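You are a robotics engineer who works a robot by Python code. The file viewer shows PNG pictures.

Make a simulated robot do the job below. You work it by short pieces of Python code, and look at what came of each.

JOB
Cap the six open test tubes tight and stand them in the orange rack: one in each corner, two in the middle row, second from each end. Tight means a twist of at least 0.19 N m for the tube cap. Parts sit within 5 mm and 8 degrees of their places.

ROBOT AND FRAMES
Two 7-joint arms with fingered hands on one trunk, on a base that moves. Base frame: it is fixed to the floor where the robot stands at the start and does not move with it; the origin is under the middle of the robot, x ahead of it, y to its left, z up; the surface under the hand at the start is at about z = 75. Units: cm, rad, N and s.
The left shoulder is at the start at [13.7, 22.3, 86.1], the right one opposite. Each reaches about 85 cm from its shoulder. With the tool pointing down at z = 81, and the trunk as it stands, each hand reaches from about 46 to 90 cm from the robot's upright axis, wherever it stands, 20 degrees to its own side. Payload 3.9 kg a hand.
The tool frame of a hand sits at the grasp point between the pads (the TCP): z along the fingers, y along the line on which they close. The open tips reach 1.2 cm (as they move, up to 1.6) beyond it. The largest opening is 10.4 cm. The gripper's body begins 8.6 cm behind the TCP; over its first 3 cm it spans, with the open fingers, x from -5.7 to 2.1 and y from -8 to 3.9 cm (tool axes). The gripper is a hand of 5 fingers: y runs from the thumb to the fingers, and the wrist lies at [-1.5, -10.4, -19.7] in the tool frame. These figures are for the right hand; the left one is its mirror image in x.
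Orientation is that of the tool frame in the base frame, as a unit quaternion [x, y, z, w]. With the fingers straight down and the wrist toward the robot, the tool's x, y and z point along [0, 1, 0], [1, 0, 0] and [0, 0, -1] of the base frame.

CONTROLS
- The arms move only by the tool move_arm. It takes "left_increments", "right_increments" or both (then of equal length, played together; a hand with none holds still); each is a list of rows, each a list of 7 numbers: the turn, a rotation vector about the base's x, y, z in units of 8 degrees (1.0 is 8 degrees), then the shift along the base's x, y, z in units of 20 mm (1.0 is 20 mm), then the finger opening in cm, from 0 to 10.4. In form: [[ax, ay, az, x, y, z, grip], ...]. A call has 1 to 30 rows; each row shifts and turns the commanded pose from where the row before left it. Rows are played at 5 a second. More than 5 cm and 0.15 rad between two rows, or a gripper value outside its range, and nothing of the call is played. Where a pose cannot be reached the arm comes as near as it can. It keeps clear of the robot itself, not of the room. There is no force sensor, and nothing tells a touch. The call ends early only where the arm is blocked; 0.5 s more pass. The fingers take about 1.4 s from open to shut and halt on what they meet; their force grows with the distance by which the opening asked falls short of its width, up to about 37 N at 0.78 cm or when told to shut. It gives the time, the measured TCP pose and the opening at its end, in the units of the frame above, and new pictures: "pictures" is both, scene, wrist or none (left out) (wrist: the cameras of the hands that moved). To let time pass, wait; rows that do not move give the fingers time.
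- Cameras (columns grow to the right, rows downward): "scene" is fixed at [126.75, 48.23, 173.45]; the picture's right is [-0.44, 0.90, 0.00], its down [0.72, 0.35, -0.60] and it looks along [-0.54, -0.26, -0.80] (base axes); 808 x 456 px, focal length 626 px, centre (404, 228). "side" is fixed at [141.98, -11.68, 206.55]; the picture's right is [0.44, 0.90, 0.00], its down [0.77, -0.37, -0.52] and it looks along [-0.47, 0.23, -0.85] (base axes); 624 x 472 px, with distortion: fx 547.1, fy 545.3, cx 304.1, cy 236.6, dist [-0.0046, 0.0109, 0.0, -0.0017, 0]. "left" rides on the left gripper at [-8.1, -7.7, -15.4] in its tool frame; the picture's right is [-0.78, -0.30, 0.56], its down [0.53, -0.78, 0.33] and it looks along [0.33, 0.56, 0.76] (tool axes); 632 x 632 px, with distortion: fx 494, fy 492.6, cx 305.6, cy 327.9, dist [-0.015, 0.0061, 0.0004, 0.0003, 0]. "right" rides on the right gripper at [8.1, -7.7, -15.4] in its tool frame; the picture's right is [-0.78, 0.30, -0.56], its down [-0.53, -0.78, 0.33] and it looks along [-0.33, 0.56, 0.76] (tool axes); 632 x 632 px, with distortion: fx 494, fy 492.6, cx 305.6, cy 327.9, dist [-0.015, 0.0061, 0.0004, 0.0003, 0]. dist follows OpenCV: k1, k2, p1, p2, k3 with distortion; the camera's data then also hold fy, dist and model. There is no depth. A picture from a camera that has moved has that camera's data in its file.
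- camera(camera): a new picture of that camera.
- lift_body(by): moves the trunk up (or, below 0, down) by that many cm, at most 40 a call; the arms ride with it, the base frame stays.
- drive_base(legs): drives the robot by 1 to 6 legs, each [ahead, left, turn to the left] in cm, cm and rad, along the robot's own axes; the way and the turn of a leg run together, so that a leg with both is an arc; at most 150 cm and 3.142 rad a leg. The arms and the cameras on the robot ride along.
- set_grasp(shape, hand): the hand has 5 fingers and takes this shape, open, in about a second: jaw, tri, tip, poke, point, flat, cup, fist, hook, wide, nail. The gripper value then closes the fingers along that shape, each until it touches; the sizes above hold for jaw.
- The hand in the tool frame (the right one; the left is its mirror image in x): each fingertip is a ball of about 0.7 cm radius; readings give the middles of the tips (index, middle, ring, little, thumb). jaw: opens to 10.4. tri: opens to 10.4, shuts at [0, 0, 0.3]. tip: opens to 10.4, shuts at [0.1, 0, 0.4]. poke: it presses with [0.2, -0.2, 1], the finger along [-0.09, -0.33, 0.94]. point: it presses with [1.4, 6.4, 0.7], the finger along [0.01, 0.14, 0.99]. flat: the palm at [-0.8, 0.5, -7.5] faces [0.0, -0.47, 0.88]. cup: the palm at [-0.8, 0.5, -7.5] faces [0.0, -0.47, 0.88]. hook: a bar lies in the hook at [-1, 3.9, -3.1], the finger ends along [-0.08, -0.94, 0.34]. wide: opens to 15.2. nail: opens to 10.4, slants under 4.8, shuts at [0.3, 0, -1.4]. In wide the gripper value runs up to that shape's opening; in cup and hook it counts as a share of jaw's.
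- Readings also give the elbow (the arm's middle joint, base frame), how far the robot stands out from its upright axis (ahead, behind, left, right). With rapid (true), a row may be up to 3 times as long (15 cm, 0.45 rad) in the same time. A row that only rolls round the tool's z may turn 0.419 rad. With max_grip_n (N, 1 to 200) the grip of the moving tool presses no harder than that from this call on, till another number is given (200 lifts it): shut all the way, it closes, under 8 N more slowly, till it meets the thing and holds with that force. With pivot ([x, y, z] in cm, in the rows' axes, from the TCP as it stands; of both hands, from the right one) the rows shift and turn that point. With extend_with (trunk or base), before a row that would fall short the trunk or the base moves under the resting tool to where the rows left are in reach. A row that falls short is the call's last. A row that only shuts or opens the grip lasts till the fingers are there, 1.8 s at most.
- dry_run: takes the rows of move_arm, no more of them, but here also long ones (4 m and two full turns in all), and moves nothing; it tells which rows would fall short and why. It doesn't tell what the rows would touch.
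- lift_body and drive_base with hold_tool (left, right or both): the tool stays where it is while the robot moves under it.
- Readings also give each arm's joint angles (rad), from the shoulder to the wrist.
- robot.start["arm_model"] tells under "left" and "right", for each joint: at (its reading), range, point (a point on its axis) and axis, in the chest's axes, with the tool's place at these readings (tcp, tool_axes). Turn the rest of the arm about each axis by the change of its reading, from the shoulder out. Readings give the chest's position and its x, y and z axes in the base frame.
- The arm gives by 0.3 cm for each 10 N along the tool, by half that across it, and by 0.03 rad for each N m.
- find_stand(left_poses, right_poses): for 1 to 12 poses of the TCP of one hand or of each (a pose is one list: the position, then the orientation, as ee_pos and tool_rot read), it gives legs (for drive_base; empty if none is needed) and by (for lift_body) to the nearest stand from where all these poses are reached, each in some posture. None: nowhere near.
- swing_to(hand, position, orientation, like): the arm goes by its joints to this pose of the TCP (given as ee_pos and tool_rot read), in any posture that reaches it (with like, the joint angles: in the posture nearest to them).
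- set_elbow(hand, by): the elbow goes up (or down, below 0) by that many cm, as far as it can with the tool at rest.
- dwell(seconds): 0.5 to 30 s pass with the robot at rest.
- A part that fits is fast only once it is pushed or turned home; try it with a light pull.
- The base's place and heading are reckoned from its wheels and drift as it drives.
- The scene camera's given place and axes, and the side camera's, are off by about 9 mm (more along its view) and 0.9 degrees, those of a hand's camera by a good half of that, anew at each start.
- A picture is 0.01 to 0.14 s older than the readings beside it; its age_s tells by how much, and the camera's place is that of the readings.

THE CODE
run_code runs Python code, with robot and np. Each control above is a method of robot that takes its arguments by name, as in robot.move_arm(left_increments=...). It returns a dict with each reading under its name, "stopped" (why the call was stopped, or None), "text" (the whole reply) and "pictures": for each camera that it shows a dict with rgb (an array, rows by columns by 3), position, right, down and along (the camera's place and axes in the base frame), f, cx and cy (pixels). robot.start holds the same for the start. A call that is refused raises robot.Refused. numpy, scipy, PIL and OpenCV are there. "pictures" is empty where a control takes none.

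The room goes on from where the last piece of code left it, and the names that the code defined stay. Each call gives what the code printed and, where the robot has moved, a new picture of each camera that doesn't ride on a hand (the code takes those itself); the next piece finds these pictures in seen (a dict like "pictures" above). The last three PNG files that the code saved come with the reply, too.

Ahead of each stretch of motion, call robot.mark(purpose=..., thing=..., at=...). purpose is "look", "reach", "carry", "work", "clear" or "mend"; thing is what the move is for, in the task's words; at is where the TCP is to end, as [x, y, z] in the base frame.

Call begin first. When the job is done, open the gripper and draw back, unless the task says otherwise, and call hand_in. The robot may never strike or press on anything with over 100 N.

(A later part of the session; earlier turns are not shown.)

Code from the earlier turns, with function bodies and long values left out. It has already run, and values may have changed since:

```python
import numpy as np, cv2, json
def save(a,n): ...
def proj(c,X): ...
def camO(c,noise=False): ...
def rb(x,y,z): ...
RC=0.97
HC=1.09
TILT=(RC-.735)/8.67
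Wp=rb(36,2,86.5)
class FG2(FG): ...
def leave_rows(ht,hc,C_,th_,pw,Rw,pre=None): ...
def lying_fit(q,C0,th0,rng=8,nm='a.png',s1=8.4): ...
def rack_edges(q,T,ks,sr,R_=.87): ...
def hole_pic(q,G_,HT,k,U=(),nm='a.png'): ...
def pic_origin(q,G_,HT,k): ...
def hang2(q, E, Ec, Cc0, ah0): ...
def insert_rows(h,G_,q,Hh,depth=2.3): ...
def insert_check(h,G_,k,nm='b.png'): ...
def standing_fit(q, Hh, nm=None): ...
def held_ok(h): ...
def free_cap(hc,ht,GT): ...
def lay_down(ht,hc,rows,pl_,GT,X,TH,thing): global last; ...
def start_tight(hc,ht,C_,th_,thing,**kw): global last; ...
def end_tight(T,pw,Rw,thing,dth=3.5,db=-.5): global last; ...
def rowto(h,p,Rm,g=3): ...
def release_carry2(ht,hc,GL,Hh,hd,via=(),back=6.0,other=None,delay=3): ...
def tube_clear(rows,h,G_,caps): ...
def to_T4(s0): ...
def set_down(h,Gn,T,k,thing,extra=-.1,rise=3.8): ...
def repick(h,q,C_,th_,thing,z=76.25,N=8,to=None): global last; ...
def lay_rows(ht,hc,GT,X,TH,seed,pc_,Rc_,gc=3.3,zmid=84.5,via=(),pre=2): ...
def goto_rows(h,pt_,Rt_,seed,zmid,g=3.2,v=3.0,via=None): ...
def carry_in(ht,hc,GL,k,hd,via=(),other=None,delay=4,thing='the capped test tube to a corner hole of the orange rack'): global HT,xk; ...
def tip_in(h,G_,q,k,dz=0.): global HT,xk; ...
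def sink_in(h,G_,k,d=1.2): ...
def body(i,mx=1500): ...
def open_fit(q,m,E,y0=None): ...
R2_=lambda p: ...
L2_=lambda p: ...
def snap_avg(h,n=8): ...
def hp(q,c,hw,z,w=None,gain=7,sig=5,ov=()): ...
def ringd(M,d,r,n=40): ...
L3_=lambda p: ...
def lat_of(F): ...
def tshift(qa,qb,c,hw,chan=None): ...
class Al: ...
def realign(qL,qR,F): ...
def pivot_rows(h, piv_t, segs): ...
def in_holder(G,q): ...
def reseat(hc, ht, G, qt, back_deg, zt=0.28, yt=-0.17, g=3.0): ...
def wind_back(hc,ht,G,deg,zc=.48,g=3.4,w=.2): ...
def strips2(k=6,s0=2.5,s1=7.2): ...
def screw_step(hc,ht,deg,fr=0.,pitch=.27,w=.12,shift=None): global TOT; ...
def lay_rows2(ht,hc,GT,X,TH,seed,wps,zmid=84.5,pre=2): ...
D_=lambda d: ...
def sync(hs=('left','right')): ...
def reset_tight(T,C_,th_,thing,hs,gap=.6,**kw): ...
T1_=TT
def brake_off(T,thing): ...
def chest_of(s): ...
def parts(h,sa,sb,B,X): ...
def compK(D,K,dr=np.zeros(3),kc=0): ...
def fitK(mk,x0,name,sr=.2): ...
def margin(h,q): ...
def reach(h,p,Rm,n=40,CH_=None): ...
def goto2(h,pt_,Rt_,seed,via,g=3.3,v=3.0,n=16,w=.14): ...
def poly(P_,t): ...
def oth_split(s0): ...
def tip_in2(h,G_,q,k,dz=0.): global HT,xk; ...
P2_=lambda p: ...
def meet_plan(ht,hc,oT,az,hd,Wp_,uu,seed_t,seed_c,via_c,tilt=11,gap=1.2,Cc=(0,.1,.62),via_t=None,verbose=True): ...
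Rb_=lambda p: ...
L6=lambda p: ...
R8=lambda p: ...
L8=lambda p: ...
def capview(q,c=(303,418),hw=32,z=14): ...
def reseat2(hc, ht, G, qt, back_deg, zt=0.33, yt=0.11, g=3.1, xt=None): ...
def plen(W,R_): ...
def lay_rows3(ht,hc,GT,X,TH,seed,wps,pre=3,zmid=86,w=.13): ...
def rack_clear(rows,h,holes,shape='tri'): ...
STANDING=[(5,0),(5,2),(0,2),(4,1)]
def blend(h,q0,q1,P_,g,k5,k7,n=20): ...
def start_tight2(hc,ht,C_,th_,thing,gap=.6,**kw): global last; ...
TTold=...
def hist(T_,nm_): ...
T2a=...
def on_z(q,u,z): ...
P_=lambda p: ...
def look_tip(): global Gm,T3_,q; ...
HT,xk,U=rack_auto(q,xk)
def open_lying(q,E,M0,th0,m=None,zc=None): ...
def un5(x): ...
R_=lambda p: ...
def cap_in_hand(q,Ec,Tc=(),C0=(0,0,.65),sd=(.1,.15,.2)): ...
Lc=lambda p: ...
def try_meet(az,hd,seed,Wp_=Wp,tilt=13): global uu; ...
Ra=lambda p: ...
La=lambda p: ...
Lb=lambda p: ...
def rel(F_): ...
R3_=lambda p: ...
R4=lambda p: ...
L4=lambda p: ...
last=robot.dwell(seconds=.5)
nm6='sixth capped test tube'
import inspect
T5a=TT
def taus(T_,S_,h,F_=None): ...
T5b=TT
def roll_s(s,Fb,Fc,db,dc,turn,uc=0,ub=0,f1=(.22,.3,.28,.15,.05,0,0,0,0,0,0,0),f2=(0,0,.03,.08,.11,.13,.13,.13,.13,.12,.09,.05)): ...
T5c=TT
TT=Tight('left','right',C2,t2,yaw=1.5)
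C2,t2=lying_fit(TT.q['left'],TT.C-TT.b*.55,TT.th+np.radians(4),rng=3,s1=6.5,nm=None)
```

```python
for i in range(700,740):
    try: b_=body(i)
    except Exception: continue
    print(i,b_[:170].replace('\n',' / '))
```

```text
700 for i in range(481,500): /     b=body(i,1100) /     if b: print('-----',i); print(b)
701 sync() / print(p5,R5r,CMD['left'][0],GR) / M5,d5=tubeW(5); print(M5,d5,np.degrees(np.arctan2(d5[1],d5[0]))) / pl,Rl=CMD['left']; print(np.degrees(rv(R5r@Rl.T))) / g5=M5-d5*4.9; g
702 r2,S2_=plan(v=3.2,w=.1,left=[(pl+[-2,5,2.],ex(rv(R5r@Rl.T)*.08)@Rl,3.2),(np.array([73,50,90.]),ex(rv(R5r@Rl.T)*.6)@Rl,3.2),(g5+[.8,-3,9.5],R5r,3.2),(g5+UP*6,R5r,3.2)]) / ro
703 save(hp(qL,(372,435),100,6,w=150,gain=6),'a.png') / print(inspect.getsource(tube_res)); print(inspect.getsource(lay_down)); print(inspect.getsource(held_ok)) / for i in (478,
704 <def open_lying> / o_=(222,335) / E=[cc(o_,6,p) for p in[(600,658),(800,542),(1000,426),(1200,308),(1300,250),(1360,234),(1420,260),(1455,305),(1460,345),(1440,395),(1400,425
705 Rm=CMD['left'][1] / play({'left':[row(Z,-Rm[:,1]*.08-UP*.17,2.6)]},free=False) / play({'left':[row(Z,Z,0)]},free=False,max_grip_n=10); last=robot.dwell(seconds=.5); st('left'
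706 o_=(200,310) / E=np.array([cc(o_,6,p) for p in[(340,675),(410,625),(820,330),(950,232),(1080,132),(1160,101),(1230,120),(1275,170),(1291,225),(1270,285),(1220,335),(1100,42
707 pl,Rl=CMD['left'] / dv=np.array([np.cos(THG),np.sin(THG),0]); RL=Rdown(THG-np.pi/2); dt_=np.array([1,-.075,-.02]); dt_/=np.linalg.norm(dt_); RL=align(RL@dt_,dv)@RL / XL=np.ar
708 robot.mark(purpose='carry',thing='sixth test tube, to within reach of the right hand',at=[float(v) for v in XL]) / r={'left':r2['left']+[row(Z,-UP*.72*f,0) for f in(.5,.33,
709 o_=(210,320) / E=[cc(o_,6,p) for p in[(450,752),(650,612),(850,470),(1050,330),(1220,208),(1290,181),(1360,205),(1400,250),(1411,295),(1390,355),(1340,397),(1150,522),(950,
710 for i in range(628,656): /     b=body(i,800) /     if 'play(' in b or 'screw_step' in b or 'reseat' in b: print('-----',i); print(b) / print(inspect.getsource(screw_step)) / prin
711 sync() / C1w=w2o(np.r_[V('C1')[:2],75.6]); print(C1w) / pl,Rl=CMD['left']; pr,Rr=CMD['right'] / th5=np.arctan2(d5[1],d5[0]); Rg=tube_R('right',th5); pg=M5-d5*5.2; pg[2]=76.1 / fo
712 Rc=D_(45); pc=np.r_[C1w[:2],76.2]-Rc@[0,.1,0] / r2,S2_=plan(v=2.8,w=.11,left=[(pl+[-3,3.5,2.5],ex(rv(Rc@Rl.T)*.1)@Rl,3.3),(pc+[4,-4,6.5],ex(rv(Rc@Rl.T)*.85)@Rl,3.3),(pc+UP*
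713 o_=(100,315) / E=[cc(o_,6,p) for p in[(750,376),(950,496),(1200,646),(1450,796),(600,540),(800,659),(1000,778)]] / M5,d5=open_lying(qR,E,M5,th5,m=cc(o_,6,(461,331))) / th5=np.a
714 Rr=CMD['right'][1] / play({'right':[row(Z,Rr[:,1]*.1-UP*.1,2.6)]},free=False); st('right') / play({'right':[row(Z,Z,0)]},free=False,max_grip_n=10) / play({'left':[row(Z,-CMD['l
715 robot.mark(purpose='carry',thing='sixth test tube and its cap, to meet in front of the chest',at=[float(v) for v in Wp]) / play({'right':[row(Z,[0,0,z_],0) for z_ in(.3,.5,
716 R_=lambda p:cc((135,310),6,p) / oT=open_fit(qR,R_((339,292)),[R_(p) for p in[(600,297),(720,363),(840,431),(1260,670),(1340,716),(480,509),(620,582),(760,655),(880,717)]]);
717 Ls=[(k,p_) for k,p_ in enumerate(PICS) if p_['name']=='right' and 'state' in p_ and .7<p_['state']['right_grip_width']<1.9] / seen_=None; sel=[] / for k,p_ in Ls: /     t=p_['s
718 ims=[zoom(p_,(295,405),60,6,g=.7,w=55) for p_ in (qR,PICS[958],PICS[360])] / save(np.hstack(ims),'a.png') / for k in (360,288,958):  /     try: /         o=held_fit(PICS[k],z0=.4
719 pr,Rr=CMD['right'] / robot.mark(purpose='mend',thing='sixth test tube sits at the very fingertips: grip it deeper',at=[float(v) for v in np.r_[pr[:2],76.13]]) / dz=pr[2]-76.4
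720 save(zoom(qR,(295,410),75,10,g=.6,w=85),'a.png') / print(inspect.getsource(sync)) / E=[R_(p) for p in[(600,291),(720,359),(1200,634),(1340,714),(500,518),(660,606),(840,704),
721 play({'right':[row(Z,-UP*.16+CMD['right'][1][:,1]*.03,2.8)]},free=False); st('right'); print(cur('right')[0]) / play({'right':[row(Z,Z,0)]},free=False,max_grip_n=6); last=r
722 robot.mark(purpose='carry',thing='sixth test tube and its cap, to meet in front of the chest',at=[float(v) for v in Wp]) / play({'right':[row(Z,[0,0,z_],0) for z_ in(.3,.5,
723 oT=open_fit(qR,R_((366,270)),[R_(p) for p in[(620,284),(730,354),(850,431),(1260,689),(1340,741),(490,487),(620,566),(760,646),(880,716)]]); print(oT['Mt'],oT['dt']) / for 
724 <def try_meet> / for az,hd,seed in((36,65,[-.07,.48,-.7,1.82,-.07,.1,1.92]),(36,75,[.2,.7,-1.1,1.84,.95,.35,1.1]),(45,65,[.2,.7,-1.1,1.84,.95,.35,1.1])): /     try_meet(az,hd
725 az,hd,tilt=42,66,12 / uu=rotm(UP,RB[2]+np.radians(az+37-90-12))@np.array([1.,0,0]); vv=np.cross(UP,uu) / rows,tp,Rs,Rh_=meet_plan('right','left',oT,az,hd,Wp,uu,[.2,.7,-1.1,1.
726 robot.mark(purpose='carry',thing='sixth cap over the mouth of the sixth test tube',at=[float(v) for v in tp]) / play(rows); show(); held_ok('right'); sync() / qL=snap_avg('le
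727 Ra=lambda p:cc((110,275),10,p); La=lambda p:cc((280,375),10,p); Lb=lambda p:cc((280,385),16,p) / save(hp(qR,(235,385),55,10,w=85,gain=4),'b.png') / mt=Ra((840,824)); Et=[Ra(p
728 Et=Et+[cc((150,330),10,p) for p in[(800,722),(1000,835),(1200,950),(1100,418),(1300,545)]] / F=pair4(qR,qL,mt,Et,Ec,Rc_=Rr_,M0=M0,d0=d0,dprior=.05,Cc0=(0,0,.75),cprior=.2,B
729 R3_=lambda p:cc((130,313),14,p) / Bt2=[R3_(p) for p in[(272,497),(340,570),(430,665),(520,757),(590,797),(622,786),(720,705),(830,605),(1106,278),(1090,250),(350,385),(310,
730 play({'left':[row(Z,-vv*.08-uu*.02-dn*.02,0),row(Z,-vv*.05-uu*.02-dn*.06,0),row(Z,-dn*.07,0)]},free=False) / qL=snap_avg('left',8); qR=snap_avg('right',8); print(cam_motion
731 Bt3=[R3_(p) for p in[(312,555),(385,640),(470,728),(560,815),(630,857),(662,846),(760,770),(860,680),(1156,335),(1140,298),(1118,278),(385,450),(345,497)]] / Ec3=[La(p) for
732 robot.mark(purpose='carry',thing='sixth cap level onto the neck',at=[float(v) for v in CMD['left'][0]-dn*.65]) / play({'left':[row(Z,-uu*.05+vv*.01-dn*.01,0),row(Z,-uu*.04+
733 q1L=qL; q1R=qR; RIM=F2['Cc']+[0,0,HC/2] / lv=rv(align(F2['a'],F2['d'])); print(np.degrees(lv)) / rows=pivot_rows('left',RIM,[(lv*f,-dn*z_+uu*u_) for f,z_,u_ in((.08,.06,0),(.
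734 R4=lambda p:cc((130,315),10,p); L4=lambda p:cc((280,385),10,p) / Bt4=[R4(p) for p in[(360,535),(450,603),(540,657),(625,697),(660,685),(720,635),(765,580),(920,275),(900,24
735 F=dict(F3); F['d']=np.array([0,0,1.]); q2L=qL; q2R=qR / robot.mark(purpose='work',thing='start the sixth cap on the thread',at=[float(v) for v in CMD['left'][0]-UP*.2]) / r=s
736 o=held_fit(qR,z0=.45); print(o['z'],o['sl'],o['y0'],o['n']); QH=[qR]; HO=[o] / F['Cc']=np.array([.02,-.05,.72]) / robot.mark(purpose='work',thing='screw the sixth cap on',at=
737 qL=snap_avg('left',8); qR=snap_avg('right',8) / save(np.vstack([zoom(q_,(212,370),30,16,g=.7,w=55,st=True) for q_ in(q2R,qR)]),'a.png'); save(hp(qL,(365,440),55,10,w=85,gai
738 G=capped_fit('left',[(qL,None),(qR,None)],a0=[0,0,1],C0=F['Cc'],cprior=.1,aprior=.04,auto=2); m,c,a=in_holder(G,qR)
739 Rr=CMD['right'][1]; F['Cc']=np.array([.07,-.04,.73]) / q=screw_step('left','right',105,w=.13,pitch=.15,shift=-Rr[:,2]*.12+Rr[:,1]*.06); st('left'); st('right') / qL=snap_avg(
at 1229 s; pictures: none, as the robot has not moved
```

```python
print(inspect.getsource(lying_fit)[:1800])
for i in range(735,748):
    try: b_=body(i,500)
    except Exception: continue
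    print(i,b_.replace('\n',' / '))
```

```text
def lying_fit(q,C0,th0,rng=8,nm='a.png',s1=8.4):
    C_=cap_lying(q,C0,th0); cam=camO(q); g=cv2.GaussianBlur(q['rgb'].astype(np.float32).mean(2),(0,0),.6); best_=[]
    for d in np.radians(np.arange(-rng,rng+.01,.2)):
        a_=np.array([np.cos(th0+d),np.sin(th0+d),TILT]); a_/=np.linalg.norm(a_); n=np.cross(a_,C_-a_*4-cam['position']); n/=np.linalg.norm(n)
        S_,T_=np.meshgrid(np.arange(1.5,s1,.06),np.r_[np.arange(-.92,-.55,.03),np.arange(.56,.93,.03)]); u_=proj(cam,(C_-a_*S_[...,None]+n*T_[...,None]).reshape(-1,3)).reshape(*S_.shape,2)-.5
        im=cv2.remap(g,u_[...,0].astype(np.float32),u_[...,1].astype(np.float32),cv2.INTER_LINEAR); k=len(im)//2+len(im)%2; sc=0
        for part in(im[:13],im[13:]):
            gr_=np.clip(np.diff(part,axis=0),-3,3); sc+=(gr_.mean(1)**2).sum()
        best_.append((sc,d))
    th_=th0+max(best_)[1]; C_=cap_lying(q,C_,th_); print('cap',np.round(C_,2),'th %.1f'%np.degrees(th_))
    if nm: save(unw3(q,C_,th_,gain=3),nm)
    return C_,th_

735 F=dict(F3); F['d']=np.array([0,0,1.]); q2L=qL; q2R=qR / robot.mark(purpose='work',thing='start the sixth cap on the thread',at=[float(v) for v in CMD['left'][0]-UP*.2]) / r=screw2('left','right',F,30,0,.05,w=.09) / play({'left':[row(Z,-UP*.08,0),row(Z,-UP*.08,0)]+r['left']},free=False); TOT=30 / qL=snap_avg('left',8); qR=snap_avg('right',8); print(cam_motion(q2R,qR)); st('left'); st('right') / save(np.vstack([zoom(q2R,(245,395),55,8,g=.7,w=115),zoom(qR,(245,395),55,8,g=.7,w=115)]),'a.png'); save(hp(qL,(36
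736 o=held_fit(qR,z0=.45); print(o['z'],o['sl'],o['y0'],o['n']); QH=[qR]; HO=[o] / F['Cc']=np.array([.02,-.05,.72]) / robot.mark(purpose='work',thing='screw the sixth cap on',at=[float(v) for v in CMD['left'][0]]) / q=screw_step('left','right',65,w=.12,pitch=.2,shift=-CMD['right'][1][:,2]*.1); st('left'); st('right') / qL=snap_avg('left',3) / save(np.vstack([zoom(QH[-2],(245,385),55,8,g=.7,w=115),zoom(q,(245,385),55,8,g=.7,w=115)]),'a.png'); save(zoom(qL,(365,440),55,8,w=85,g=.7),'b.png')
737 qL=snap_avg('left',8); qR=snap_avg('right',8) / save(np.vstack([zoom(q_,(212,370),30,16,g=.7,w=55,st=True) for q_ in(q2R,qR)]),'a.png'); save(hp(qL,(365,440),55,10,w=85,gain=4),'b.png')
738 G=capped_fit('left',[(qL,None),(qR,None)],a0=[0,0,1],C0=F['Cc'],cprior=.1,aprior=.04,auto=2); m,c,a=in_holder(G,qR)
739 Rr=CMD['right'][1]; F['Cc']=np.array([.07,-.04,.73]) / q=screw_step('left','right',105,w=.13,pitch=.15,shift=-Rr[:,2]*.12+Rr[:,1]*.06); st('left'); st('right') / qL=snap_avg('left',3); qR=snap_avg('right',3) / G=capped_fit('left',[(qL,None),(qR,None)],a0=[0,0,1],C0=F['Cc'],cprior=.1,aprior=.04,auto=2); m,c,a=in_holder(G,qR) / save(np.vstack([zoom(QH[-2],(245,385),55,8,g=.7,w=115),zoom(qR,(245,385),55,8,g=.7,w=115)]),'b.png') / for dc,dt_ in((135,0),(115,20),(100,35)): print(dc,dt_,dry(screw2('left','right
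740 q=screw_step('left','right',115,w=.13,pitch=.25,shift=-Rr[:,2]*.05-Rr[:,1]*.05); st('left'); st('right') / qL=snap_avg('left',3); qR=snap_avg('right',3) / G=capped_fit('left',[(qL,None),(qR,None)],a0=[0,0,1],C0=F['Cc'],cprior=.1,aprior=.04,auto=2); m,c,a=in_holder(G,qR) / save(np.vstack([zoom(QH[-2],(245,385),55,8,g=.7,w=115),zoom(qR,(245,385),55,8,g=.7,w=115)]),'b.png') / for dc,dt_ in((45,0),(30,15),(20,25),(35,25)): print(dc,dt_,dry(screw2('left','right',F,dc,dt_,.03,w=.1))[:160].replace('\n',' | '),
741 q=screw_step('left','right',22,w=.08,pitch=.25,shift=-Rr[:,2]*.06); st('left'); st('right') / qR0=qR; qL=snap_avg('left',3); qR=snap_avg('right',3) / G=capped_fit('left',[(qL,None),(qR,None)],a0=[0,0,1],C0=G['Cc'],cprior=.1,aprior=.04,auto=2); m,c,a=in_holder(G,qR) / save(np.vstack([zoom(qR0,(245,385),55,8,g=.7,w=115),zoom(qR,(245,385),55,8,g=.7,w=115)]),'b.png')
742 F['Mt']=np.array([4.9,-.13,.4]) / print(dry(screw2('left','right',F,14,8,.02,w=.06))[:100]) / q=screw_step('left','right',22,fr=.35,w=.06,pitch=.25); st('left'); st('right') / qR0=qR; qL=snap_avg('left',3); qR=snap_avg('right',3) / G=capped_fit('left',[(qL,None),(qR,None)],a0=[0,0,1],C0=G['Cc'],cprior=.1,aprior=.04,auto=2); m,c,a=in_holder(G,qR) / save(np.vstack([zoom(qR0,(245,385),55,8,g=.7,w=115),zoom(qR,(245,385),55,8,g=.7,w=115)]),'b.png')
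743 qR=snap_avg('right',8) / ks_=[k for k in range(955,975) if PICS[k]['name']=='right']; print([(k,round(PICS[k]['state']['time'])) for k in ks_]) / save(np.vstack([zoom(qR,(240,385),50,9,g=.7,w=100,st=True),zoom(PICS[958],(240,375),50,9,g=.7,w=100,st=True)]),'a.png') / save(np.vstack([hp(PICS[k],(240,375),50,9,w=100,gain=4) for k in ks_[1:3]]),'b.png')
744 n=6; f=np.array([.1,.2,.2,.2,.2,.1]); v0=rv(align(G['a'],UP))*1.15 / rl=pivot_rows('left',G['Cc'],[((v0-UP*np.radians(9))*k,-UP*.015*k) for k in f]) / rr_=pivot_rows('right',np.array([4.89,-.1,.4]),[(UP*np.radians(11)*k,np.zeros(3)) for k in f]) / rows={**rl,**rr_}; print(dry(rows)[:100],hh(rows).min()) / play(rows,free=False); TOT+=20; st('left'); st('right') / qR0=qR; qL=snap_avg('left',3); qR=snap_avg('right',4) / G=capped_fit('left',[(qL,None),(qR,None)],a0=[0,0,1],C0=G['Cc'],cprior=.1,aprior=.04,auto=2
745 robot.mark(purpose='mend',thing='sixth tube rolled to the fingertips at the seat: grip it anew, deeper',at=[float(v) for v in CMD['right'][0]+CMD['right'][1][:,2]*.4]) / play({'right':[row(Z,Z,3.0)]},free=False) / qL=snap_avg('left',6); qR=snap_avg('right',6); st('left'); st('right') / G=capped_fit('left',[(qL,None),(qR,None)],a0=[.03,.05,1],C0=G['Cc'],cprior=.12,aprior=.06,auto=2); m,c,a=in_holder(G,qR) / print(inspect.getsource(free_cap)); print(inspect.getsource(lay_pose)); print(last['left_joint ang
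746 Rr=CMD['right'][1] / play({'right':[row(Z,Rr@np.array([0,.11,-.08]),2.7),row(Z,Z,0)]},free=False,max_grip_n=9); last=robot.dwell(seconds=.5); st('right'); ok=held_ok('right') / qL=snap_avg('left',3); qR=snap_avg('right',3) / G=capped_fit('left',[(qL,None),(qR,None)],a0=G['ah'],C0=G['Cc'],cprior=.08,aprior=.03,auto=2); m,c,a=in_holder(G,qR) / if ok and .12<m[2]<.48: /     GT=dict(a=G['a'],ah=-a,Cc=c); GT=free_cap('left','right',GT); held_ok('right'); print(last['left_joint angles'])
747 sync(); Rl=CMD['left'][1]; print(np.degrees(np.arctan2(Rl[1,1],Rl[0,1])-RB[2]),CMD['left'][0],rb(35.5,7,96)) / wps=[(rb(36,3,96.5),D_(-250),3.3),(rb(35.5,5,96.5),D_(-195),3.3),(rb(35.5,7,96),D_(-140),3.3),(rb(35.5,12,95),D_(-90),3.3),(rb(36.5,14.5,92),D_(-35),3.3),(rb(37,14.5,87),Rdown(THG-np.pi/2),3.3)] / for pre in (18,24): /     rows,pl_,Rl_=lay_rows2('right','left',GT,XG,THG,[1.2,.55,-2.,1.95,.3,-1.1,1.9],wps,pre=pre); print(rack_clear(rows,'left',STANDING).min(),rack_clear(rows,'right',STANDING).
at 1229 s; pictures: none, as the robot has not moved
```

```python
def unroll(q,C_,th_,s0=-.8,s1=7.6,ppc=200,f0=-40,f1=120,ppd=1.6):
    cam=camO(q); a_=np.array([np.cos(th_),np.sin(th_),TILT]); a_/=np.linalg.norm(a_); b_=np.cross(a_,[0,0,1.]); b_/=np.linalg.norm(b_); z_=np.cross(b_,a_)
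    S_,P_=np.meshgrid(np.arange(s0,s1,1/ppc),np.radians(np.arange(f0,f1,1/ppd))); r_=np.where(S_<HC/2,RC,.76)
    X_=C_-a_*S_[...,None]+r_[...,None]*(np.cos(P_)[...,None]*z_-np.sin(P_)[...,None]*b_)
    u_=proj(cam,X_.reshape(-1,3)).reshape(*S_.shape,2)-.5
    im=cv2.remap(q['rgb'],u_[...,0].astype(np.float32),u_[...,1].astype(np.float32),cv2.INTER_CUBIC).astype(float)
    k=int((HC/2+.5-s0)*ppc); o=im.copy(); m=np.percentile(im[:,k:int((6-s0)*ppc)],70); o[:,k:]=(im[:,k:]-m)*4+170
    o[:,:k]=im[:,:k]*2.2
    o=np.clip(o,0,255).astype(np.uint8)
    for s_ in np.arange(0,s1,.5):
        for ph in range(-30,120,30): cv2.circle(o,(int((s_-s0)*ppc),int((ph-f0)*ppd)),2,(255,0,0),-1)
    return o,im
UN={}; ims=[]
for nm_,T_,k in(('T2 first',T2a,0),('T2 third',TTold,0),('T0 first',T1_,0),('T5 a',T5a,0),('T5 b',T5b,0),('T5 c',T5c,0),('T5 d',TT,0)):
    q=T_.S[k]['left']; C_,th_=lying_fit(q,T_.C,T_.th,rng=3,s1=6.5,nm=None); o,im=unroll(q,C_,th_); UN[nm_]=(C_,th_,im); cv2.putText(o,nm_,(500,25),0,.8,(255,255,0),2); ims.append(o)
save(np.vstack(ims),'a.png')
```

```text
cap [66.84 17.99 76.09] th 115.0
cap [65.78 17.28 76.09] th 124.6
cap [67.02 18.05 76.09] th 114.4
cap [66.52 17.82 76.09] th 120.8
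cap [65.12 16.68 76.09] th 134.2
cap [65.23 16.72 76.09] th 137.0
cap [65.07 16.69 76.09] th 140.3
at 1229 s; pictures: a.png
```

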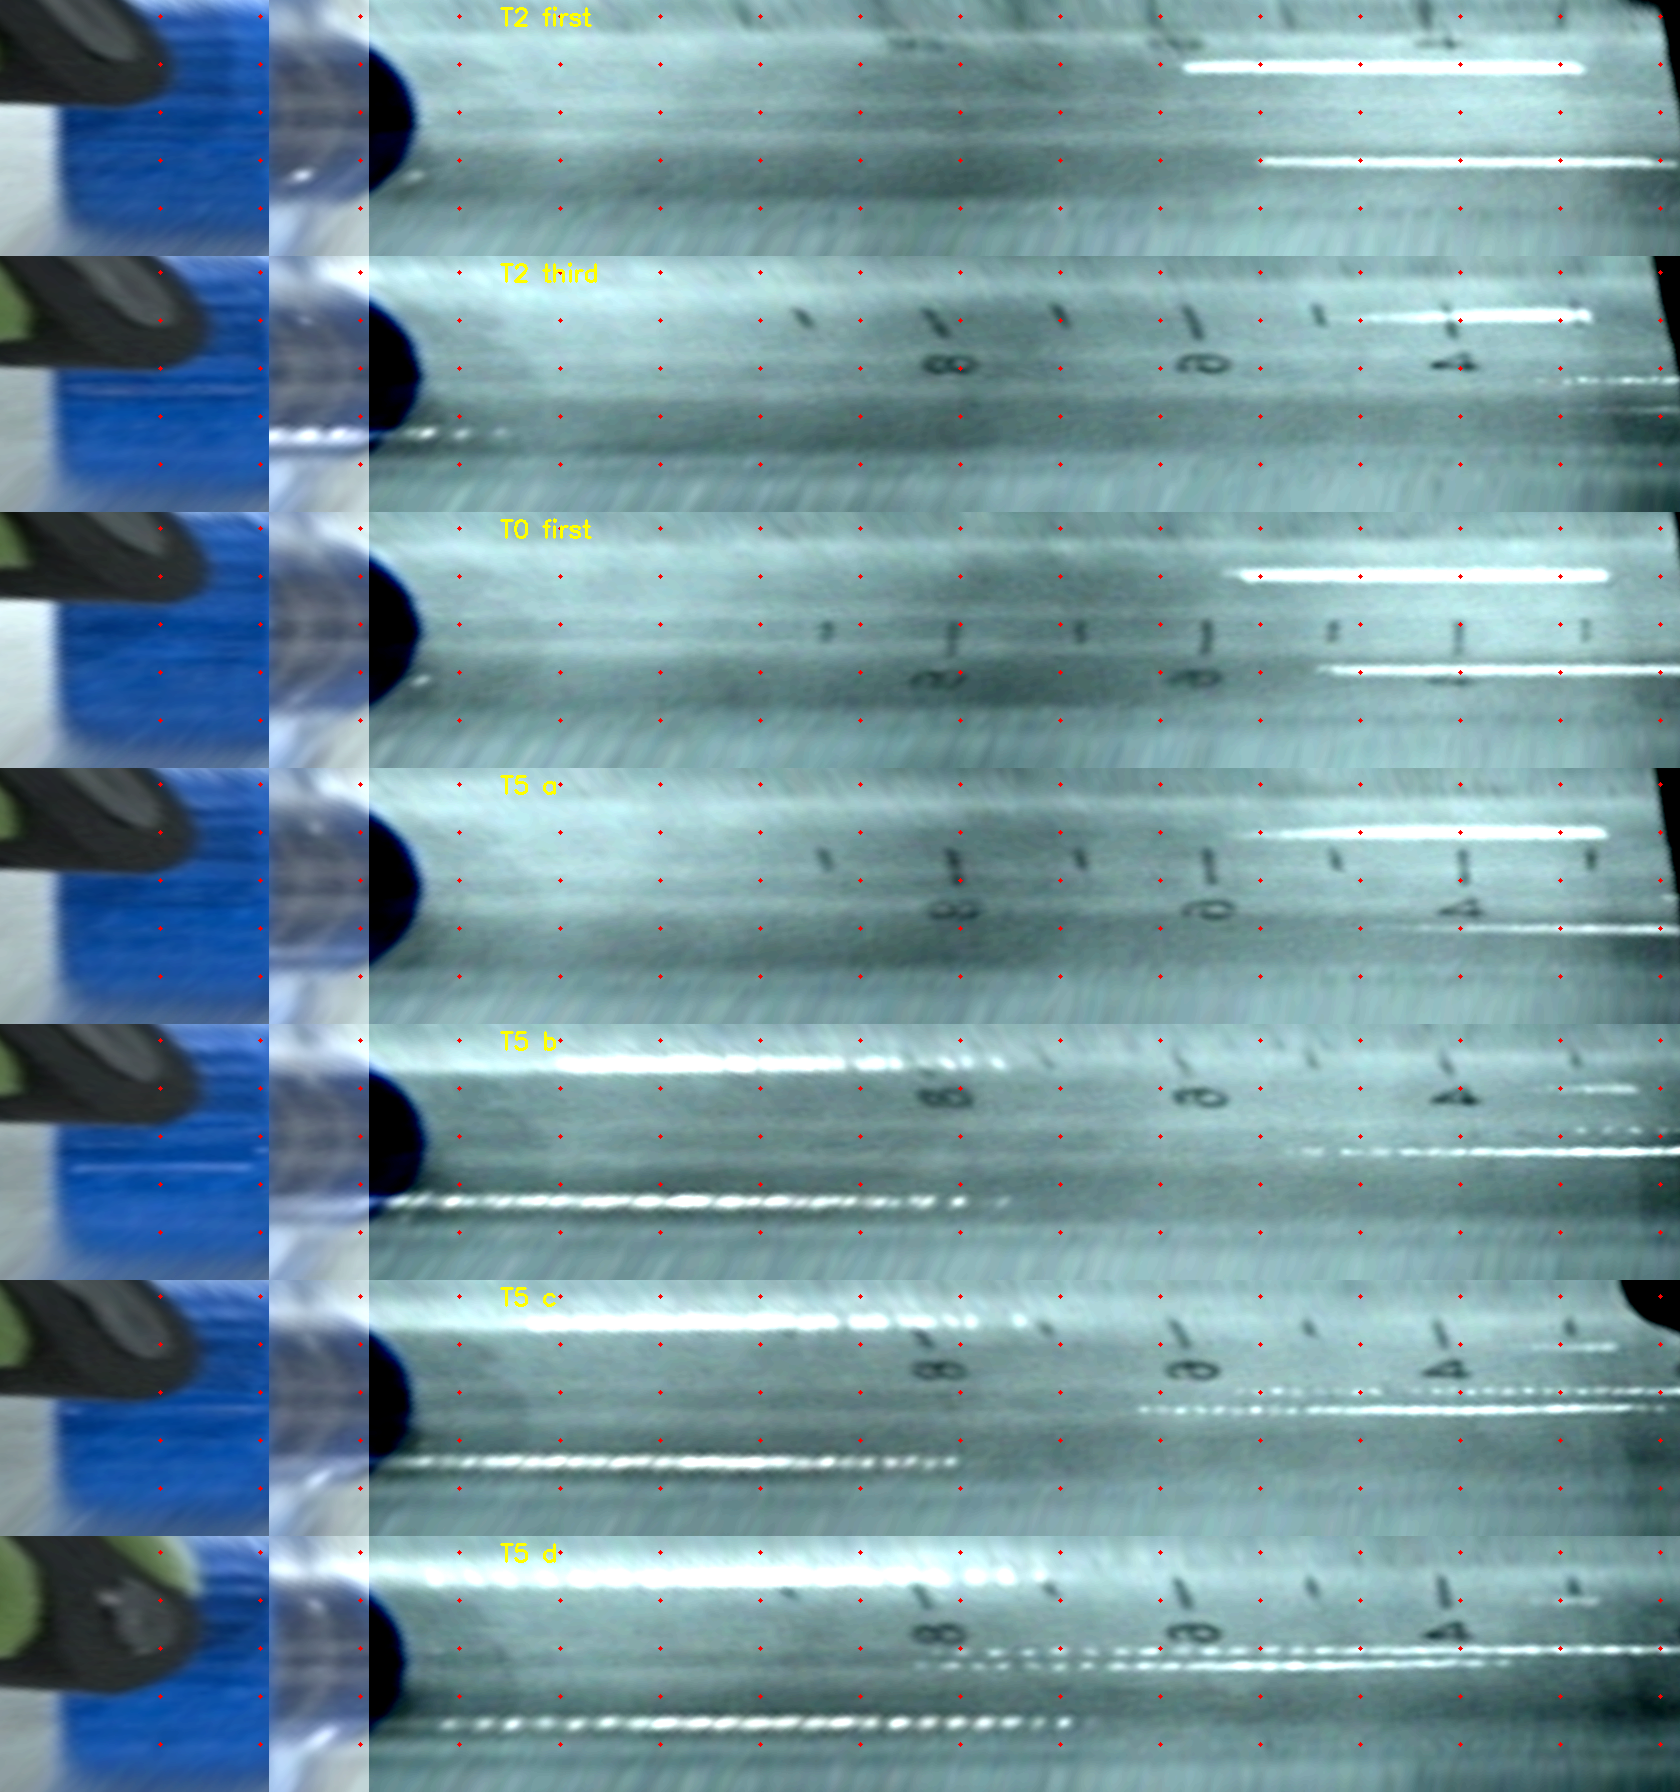

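```python
brake_off(TT,nm6)
C2,t2=lying_fit(TT.q['left'],C2-TT.b*.15,t2+np.radians(1),rng=4,s1=6.5,nm='c.png'); print('moved',np.round(TT.B@(C2-TT.C),2),'turned %.1f'%np.degrees(t2-TT.th))
print(np.round(last['left_joint angles'],2))
```

```text
right err [-0.04 -0.03  0.03] [-0. -0. -0.]
  brake off left  err [-0.55  0.14  1.98] mrad [-41. -32.  -6.] force (a,b,z) [ 4.  2. 50.] at [-0.14 -1.68 -0.13] tips [[-0.8, 0.15, -5.23], [1.0, 0.23, -4.97], [2.71, -0.06, -5.4]]
  brake off right err [ 0.01 -0.04  0.09] mrad [-2. -4. -3.] force (a,b,z) [ 1. -1.  2.] at [0.11 0.   0.48] tips [[0.79, 0.18, -5.17], [-1.05, 0.17, -4.85], [-2.71, -0.1, -5.41]]
55 features, resid 0.17 sd [0.38 0.73 0.18 0.07 0.12 0.11]
roller moved (a,b,z) [ 0.03  0.08 -0.06] force change [-0.21  1.53 -1.41]
cap hand give mm [ 0.2 -5.2 -0.5] mrad [-5.4 -2.7 -6.1] | N by pose [  3.9 -10.9   0.6] 10 both [ 1.2 -8.  -0.3] twist -0.154 Nm
cap [64.38 15.73 76.09] th 149.9
moved [ 0.03 -1.04  0.01] turned 9.2
[ 0.9  -0.04 -1.83  1.55 -2.76  1.9  -0.86]
at 1231 s; pictures: scene, side, a.png, b.png, c.png
```

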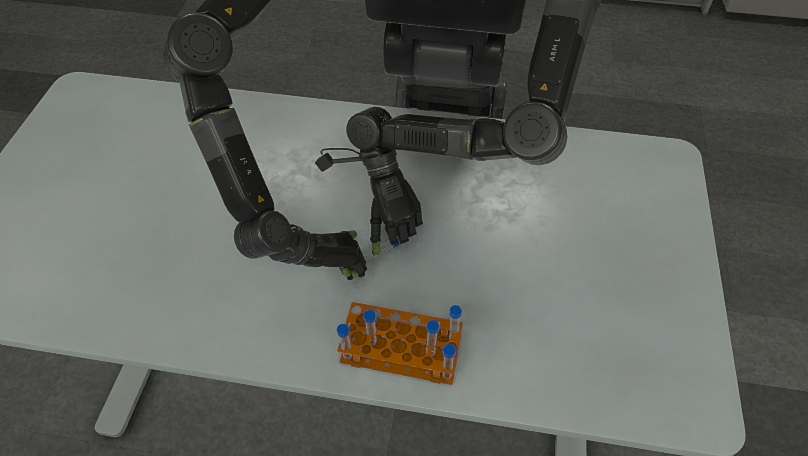

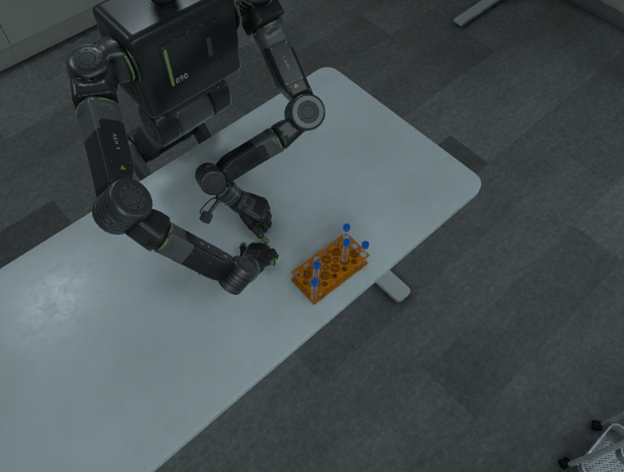

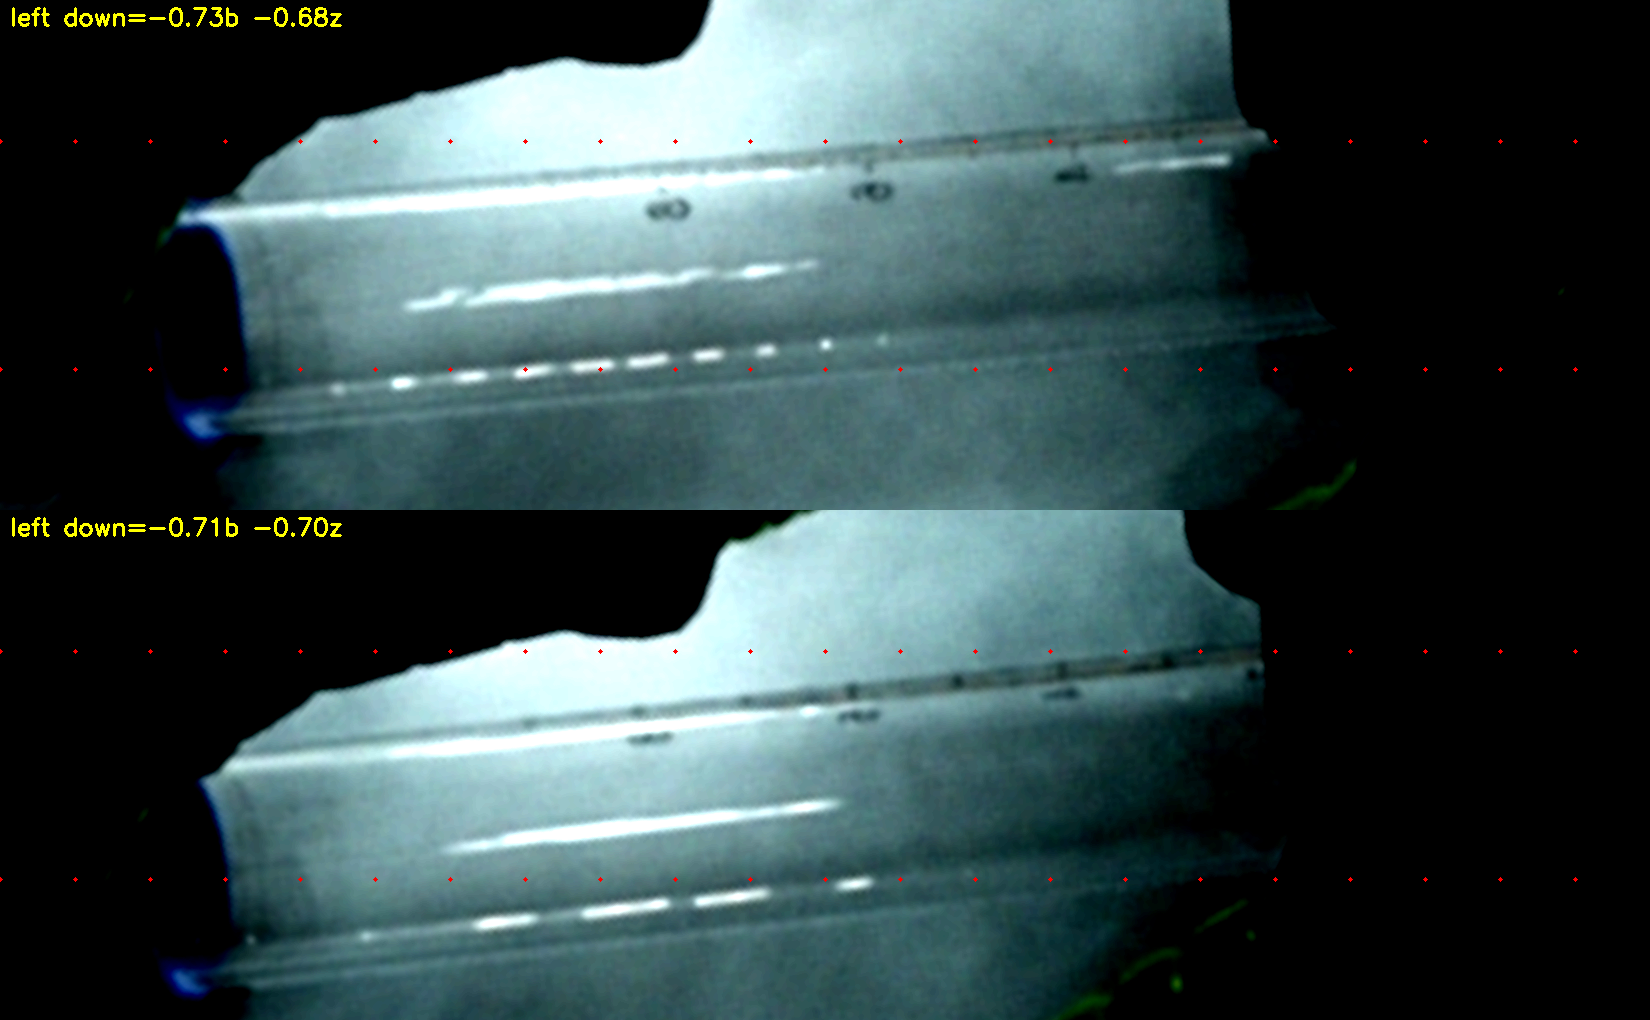

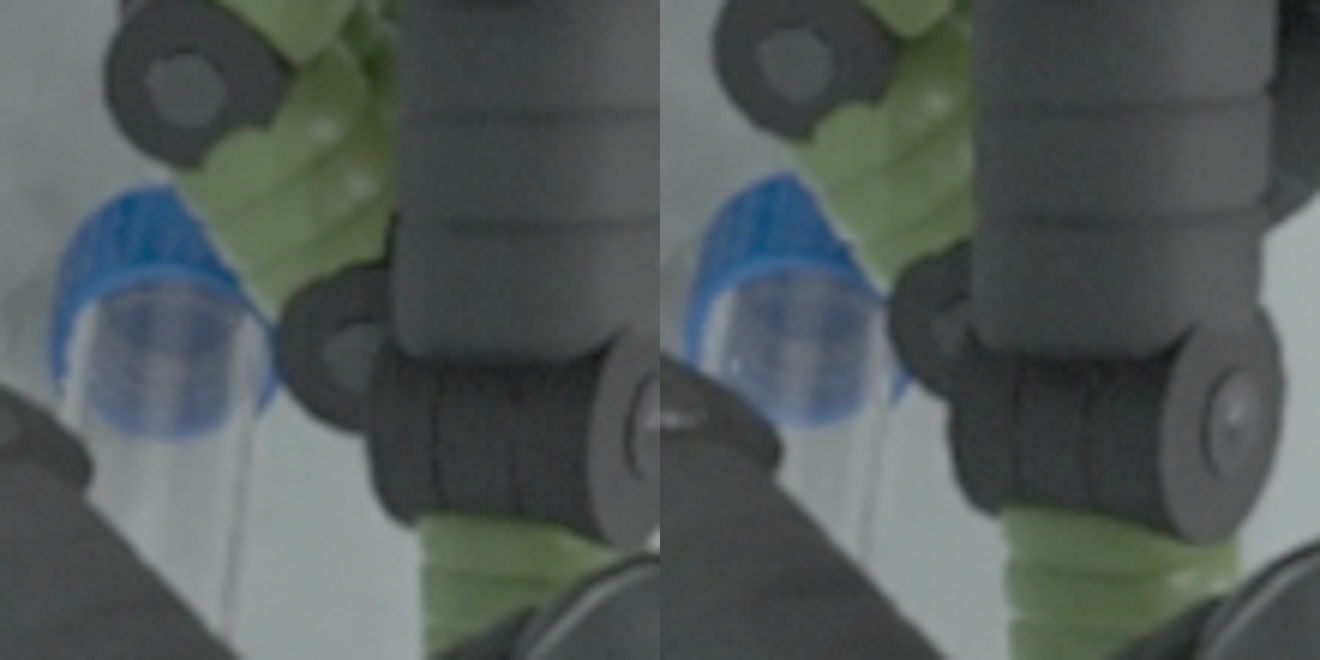

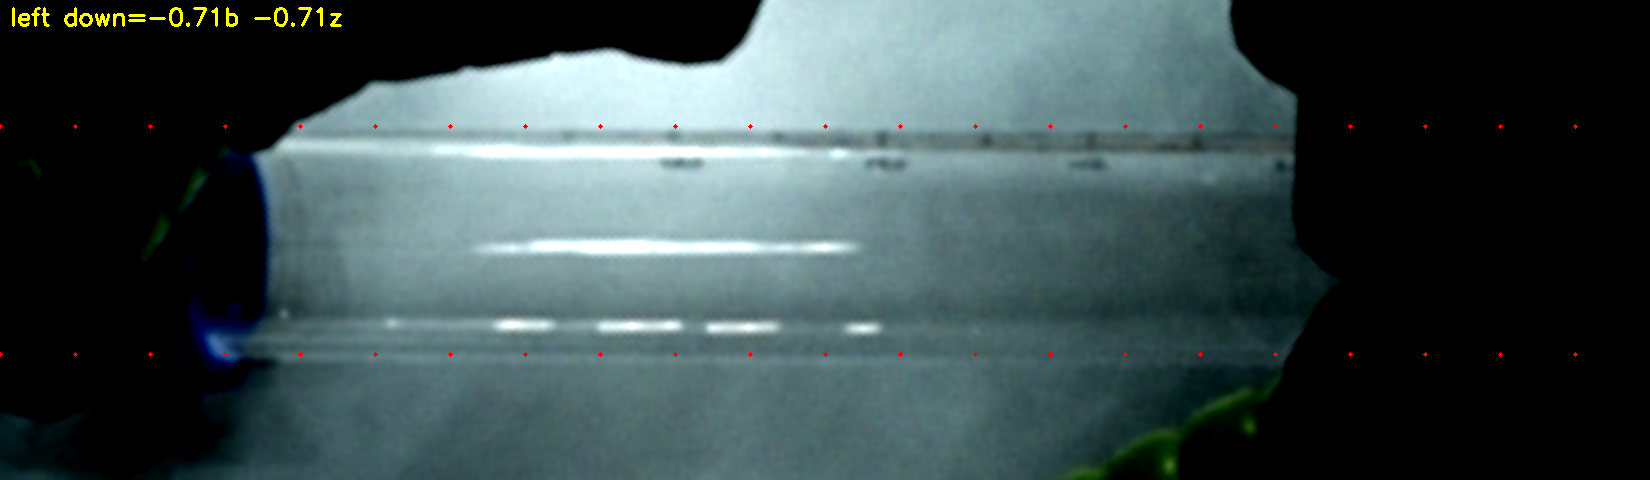

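```python
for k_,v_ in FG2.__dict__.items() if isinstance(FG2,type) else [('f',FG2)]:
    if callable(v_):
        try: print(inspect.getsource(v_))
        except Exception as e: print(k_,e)
for k_ in('T0_','TTold','T1_','T2a','T5a','TT'): hist(globals()[k_],k_)
```

```text
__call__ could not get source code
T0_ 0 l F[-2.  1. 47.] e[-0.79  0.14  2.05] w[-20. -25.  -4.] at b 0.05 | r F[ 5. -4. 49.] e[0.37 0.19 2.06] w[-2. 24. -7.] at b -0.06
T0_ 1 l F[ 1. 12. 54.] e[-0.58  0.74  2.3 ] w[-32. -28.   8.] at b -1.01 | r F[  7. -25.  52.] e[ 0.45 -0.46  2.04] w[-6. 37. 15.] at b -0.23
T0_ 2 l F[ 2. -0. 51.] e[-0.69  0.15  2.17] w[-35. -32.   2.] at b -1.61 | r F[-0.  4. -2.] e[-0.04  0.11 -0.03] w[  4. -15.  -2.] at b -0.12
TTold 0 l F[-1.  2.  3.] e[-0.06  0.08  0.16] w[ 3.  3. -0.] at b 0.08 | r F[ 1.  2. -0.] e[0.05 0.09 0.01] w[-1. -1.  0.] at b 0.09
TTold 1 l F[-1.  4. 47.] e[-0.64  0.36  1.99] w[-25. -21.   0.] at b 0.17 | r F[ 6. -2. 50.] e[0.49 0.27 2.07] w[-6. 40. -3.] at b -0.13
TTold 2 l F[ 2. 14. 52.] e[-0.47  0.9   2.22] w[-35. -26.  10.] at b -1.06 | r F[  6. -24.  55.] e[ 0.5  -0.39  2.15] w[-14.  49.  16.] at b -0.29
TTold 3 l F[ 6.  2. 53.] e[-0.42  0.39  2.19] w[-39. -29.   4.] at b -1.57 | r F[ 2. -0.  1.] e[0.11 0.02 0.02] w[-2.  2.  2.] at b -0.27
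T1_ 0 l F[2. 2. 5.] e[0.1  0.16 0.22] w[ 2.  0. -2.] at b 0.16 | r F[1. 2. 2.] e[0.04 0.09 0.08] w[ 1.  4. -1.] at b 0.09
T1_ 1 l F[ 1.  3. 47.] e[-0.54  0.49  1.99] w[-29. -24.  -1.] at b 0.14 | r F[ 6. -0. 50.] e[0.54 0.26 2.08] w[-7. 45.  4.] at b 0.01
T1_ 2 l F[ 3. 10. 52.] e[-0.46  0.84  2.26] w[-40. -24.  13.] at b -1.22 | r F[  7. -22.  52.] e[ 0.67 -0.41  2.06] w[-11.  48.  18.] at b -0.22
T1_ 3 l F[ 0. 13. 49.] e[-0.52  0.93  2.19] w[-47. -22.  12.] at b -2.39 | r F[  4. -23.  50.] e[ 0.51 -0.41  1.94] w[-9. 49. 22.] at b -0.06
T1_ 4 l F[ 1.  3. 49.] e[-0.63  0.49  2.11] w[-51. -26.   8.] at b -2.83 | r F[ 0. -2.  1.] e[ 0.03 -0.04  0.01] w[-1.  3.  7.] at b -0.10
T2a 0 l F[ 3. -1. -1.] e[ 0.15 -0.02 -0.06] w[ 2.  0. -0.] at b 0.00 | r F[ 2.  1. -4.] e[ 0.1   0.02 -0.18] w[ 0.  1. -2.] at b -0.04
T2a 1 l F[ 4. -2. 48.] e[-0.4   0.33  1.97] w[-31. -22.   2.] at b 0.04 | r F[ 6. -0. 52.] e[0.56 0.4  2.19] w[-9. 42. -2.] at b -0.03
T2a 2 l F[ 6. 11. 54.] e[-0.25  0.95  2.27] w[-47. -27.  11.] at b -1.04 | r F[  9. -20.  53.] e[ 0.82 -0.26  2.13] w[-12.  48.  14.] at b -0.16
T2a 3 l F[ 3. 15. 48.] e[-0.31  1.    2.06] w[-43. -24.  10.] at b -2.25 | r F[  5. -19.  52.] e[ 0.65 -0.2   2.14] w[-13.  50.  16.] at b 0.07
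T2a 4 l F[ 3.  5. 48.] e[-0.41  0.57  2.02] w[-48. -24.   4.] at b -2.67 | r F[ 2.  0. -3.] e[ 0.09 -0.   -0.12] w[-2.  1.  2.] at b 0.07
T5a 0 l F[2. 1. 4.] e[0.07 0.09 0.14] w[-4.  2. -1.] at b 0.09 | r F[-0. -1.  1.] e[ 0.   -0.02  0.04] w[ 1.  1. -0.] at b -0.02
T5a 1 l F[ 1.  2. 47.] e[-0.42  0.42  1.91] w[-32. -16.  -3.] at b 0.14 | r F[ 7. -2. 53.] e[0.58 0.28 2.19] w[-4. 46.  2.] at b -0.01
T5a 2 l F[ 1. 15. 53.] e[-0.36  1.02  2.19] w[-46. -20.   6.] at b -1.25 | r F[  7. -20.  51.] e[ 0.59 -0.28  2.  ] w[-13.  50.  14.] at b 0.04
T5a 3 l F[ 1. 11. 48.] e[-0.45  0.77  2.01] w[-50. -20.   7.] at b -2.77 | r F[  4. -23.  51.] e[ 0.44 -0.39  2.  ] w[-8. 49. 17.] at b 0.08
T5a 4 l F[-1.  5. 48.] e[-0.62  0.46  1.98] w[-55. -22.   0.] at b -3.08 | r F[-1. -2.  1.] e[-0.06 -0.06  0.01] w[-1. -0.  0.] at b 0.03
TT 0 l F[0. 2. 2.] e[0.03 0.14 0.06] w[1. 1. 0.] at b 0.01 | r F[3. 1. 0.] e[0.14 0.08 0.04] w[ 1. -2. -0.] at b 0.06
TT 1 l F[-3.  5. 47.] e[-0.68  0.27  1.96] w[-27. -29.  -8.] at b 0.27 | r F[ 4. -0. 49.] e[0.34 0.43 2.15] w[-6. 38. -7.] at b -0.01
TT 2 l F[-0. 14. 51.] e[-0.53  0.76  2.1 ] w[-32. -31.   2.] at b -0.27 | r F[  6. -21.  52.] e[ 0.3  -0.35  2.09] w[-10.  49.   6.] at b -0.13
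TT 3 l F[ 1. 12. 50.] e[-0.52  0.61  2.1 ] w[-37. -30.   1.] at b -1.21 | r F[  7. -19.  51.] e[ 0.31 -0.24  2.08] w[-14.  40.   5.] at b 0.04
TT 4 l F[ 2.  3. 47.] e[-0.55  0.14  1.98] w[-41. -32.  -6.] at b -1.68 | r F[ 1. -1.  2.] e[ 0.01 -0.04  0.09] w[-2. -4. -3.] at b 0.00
at 1231 s; pictures: none, as the robot has not moved
```

```python
C_=TT.C+TT.b*(-.95)+TT.a*.0; th_=TT.th+np.radians(8.5)
for pw,hd in((rb(36,15,92),-20),(rb(36,15,92),0),(rb(36,15,92),15)):
    rows,pg,Rg=leave_rows('right','left',C_,th_,pw,D_(hd),pre=TT.off(lift=.5)); print(hd,np.round(pg,1),rack_clear(rows,'right',STANDING).min())
print(HT((0,0)),HT((1,1)),Wp)
for i in range(674,699):
    try: b_=body(i,700)
    except Exception: continue
    if any(k in b_ for k in('handover_rows(','release_carry2(','carry_in(','tip_in2(','sink_in(','set_down(')) and 'getsource' not in b_: print('-----',i); print(b_)
```

```text
14 10 every row is in reach [ 2.8  2.6  2.3  2.1  2.   2.   2.1  2.9  4.1  5.4  6.9  8.6 10.5 12.7 14.3 14.9 14.4 13.9 13.5 13.4]
[ 1.7   0.43 -2.53  1.97  0.12 -0.54  1.82  1.  ] [ 1.49  0.99 -1.85  2.38 -2.51  1.11 -1.85  1.  ]
-20 [68.8 13.2 76.2] 5.2
14 10 every row is in reach [ 2.8  2.6  2.3  2.1  2.   2.   2.1  3.   4.5  6.   7.7  9.6 11.6 13.9 15.4 16.1 15.5 14.9 13.8 13.3]
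[ 1.7   0.43 -2.53  1.97  0.12 -0.54  1.82  1.  ] [ 1.37  0.88 -1.73  2.4  -2.56  1.46 -1.52  1.  ]
0 [68.8 13.2 76.2] 5.2
14 10 every row is in reach [ 2.8  2.6  2.3  2.1  2.   2.   2.1  3.1  4.8  6.4  8.3 10.5 12.7 15.1 16.7 16.9 15.3 13.8 12.8 12.3]
[ 1.7   0.43 -2.53  1.97  0.12 -0.54  1.82  1.  ] [ 1.32  0.77 -1.68  2.38 -2.53  1.7  -1.28  1.  ]
15 [68.8 13.2 76.2] 5.2
[82.66 17.46 79.61] [85.19 21.57 79.61] [63.85 21.31 86.5 ]
----- 676
GT=repick('right',q,CT,thT+np.radians(.4),nm5); ok=held_ok('right')
if ok: rows=handover_rows('right','left',GT,[.2,.7,-1.1,1.84,.95,.35,1.1],-20)

----- 681
R5r=rotm(UP,np.pi)@R5
for dh in(0,-6):
    qs=reach('left',p5,rotm(UP,np.radians(dh))@R5r,n=40); print(dh,[np.round(q_,2).tolist() for q_ in qs if q_[5]<0][:3])
pwR=rb(36,-25,87); RwR=D_(10)
oth=goto2('right',pwR,RwR,[1.3,.8,-2.1,2.,.2,-1.0,1.5],[rb(35,-15,87.5)],g=4.2,w=.14)
for hd in(10,20):
    rows,tl=release_carry2('right','left',GL,HT((1,1)),hd,via=[np.array([74,21.5,91.8])],other=oth,delay=4); print(hd,tube_clear(rows,'left',GL,[HT(k) for k in STANDING]))
    rr_={'left':rows['left']+[row(Z,-UP*2.7,0)]*2}; print(dry(pad({**rr_,'right':rows['right']}))[:200])

----- 682
with contextlib.redirect_stdout(io.StringIO()) as o_:
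    q,G=carry_in('right','left',GL,(1,1),10,via=[np.array([74,21.5,91.8])],other=oth,thing='fifth capped test tube to the middle row of the orange rack, second hole from the right end')
print('\n'.join(l for l in o_.getvalue().split('\n') if not l.startswith((' [','[['))))
q=snap_avg('left',6); save(zoom(q,(350,430),55,10,g=.6,w=90),'c.png')

----- 684
q,G=tip_in2('left',G,q,(1,1)); c_=proj(camO(q),HT((1,1)))[0]-[25,10]; o_=(round(c_[0])-75,round(c_[1])-50); print(o_,HT((1,1)))

----- 686
robot.mark(purpose='carry',thing='fifth test tube into the rack, middle row',at=[float(v) for v in CMD['left'][0]-UP*4.3])
ok,Gn,HT2=sink_in('left',G,(1,1)); print(ok,Gn)
----- 696
HT=T3_; Hn=HT((1,1)); p_,R_=q['tool']
Gn=dict(G); Gn['C']=p_+R_@np.array([.25,.14,.45]); Bz=Gm['B'][2]-.12; Gn['B']=np.r_[Hn[:2]+[-.02,-.04],Bz]; a_=Gn['C']-Gn['B']; Gn['a']=a_/np.linalg.norm(a_); Gn['Bh']=R_.T@(Gn['B']-p_)
print(Gn,Hn)
robot.mark(purpose='carry',thing='fifth test tube into the rack, middle row',at=[float(v) for v in CMD['left'][0]-UP*3.3])
set_down('left',Gn,HT,(1,1),'let go of the fifth test tube in the rack',rise=4.2)
q=snap('left'); HT,xk,U=rack_auto(q,xk); S2=standing_fit(q,HT((1,1))); hole_pic(q,S2,HT,(1,1)); STANDING.append((1,1))
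at 1231 s; pictures: scene, side
```

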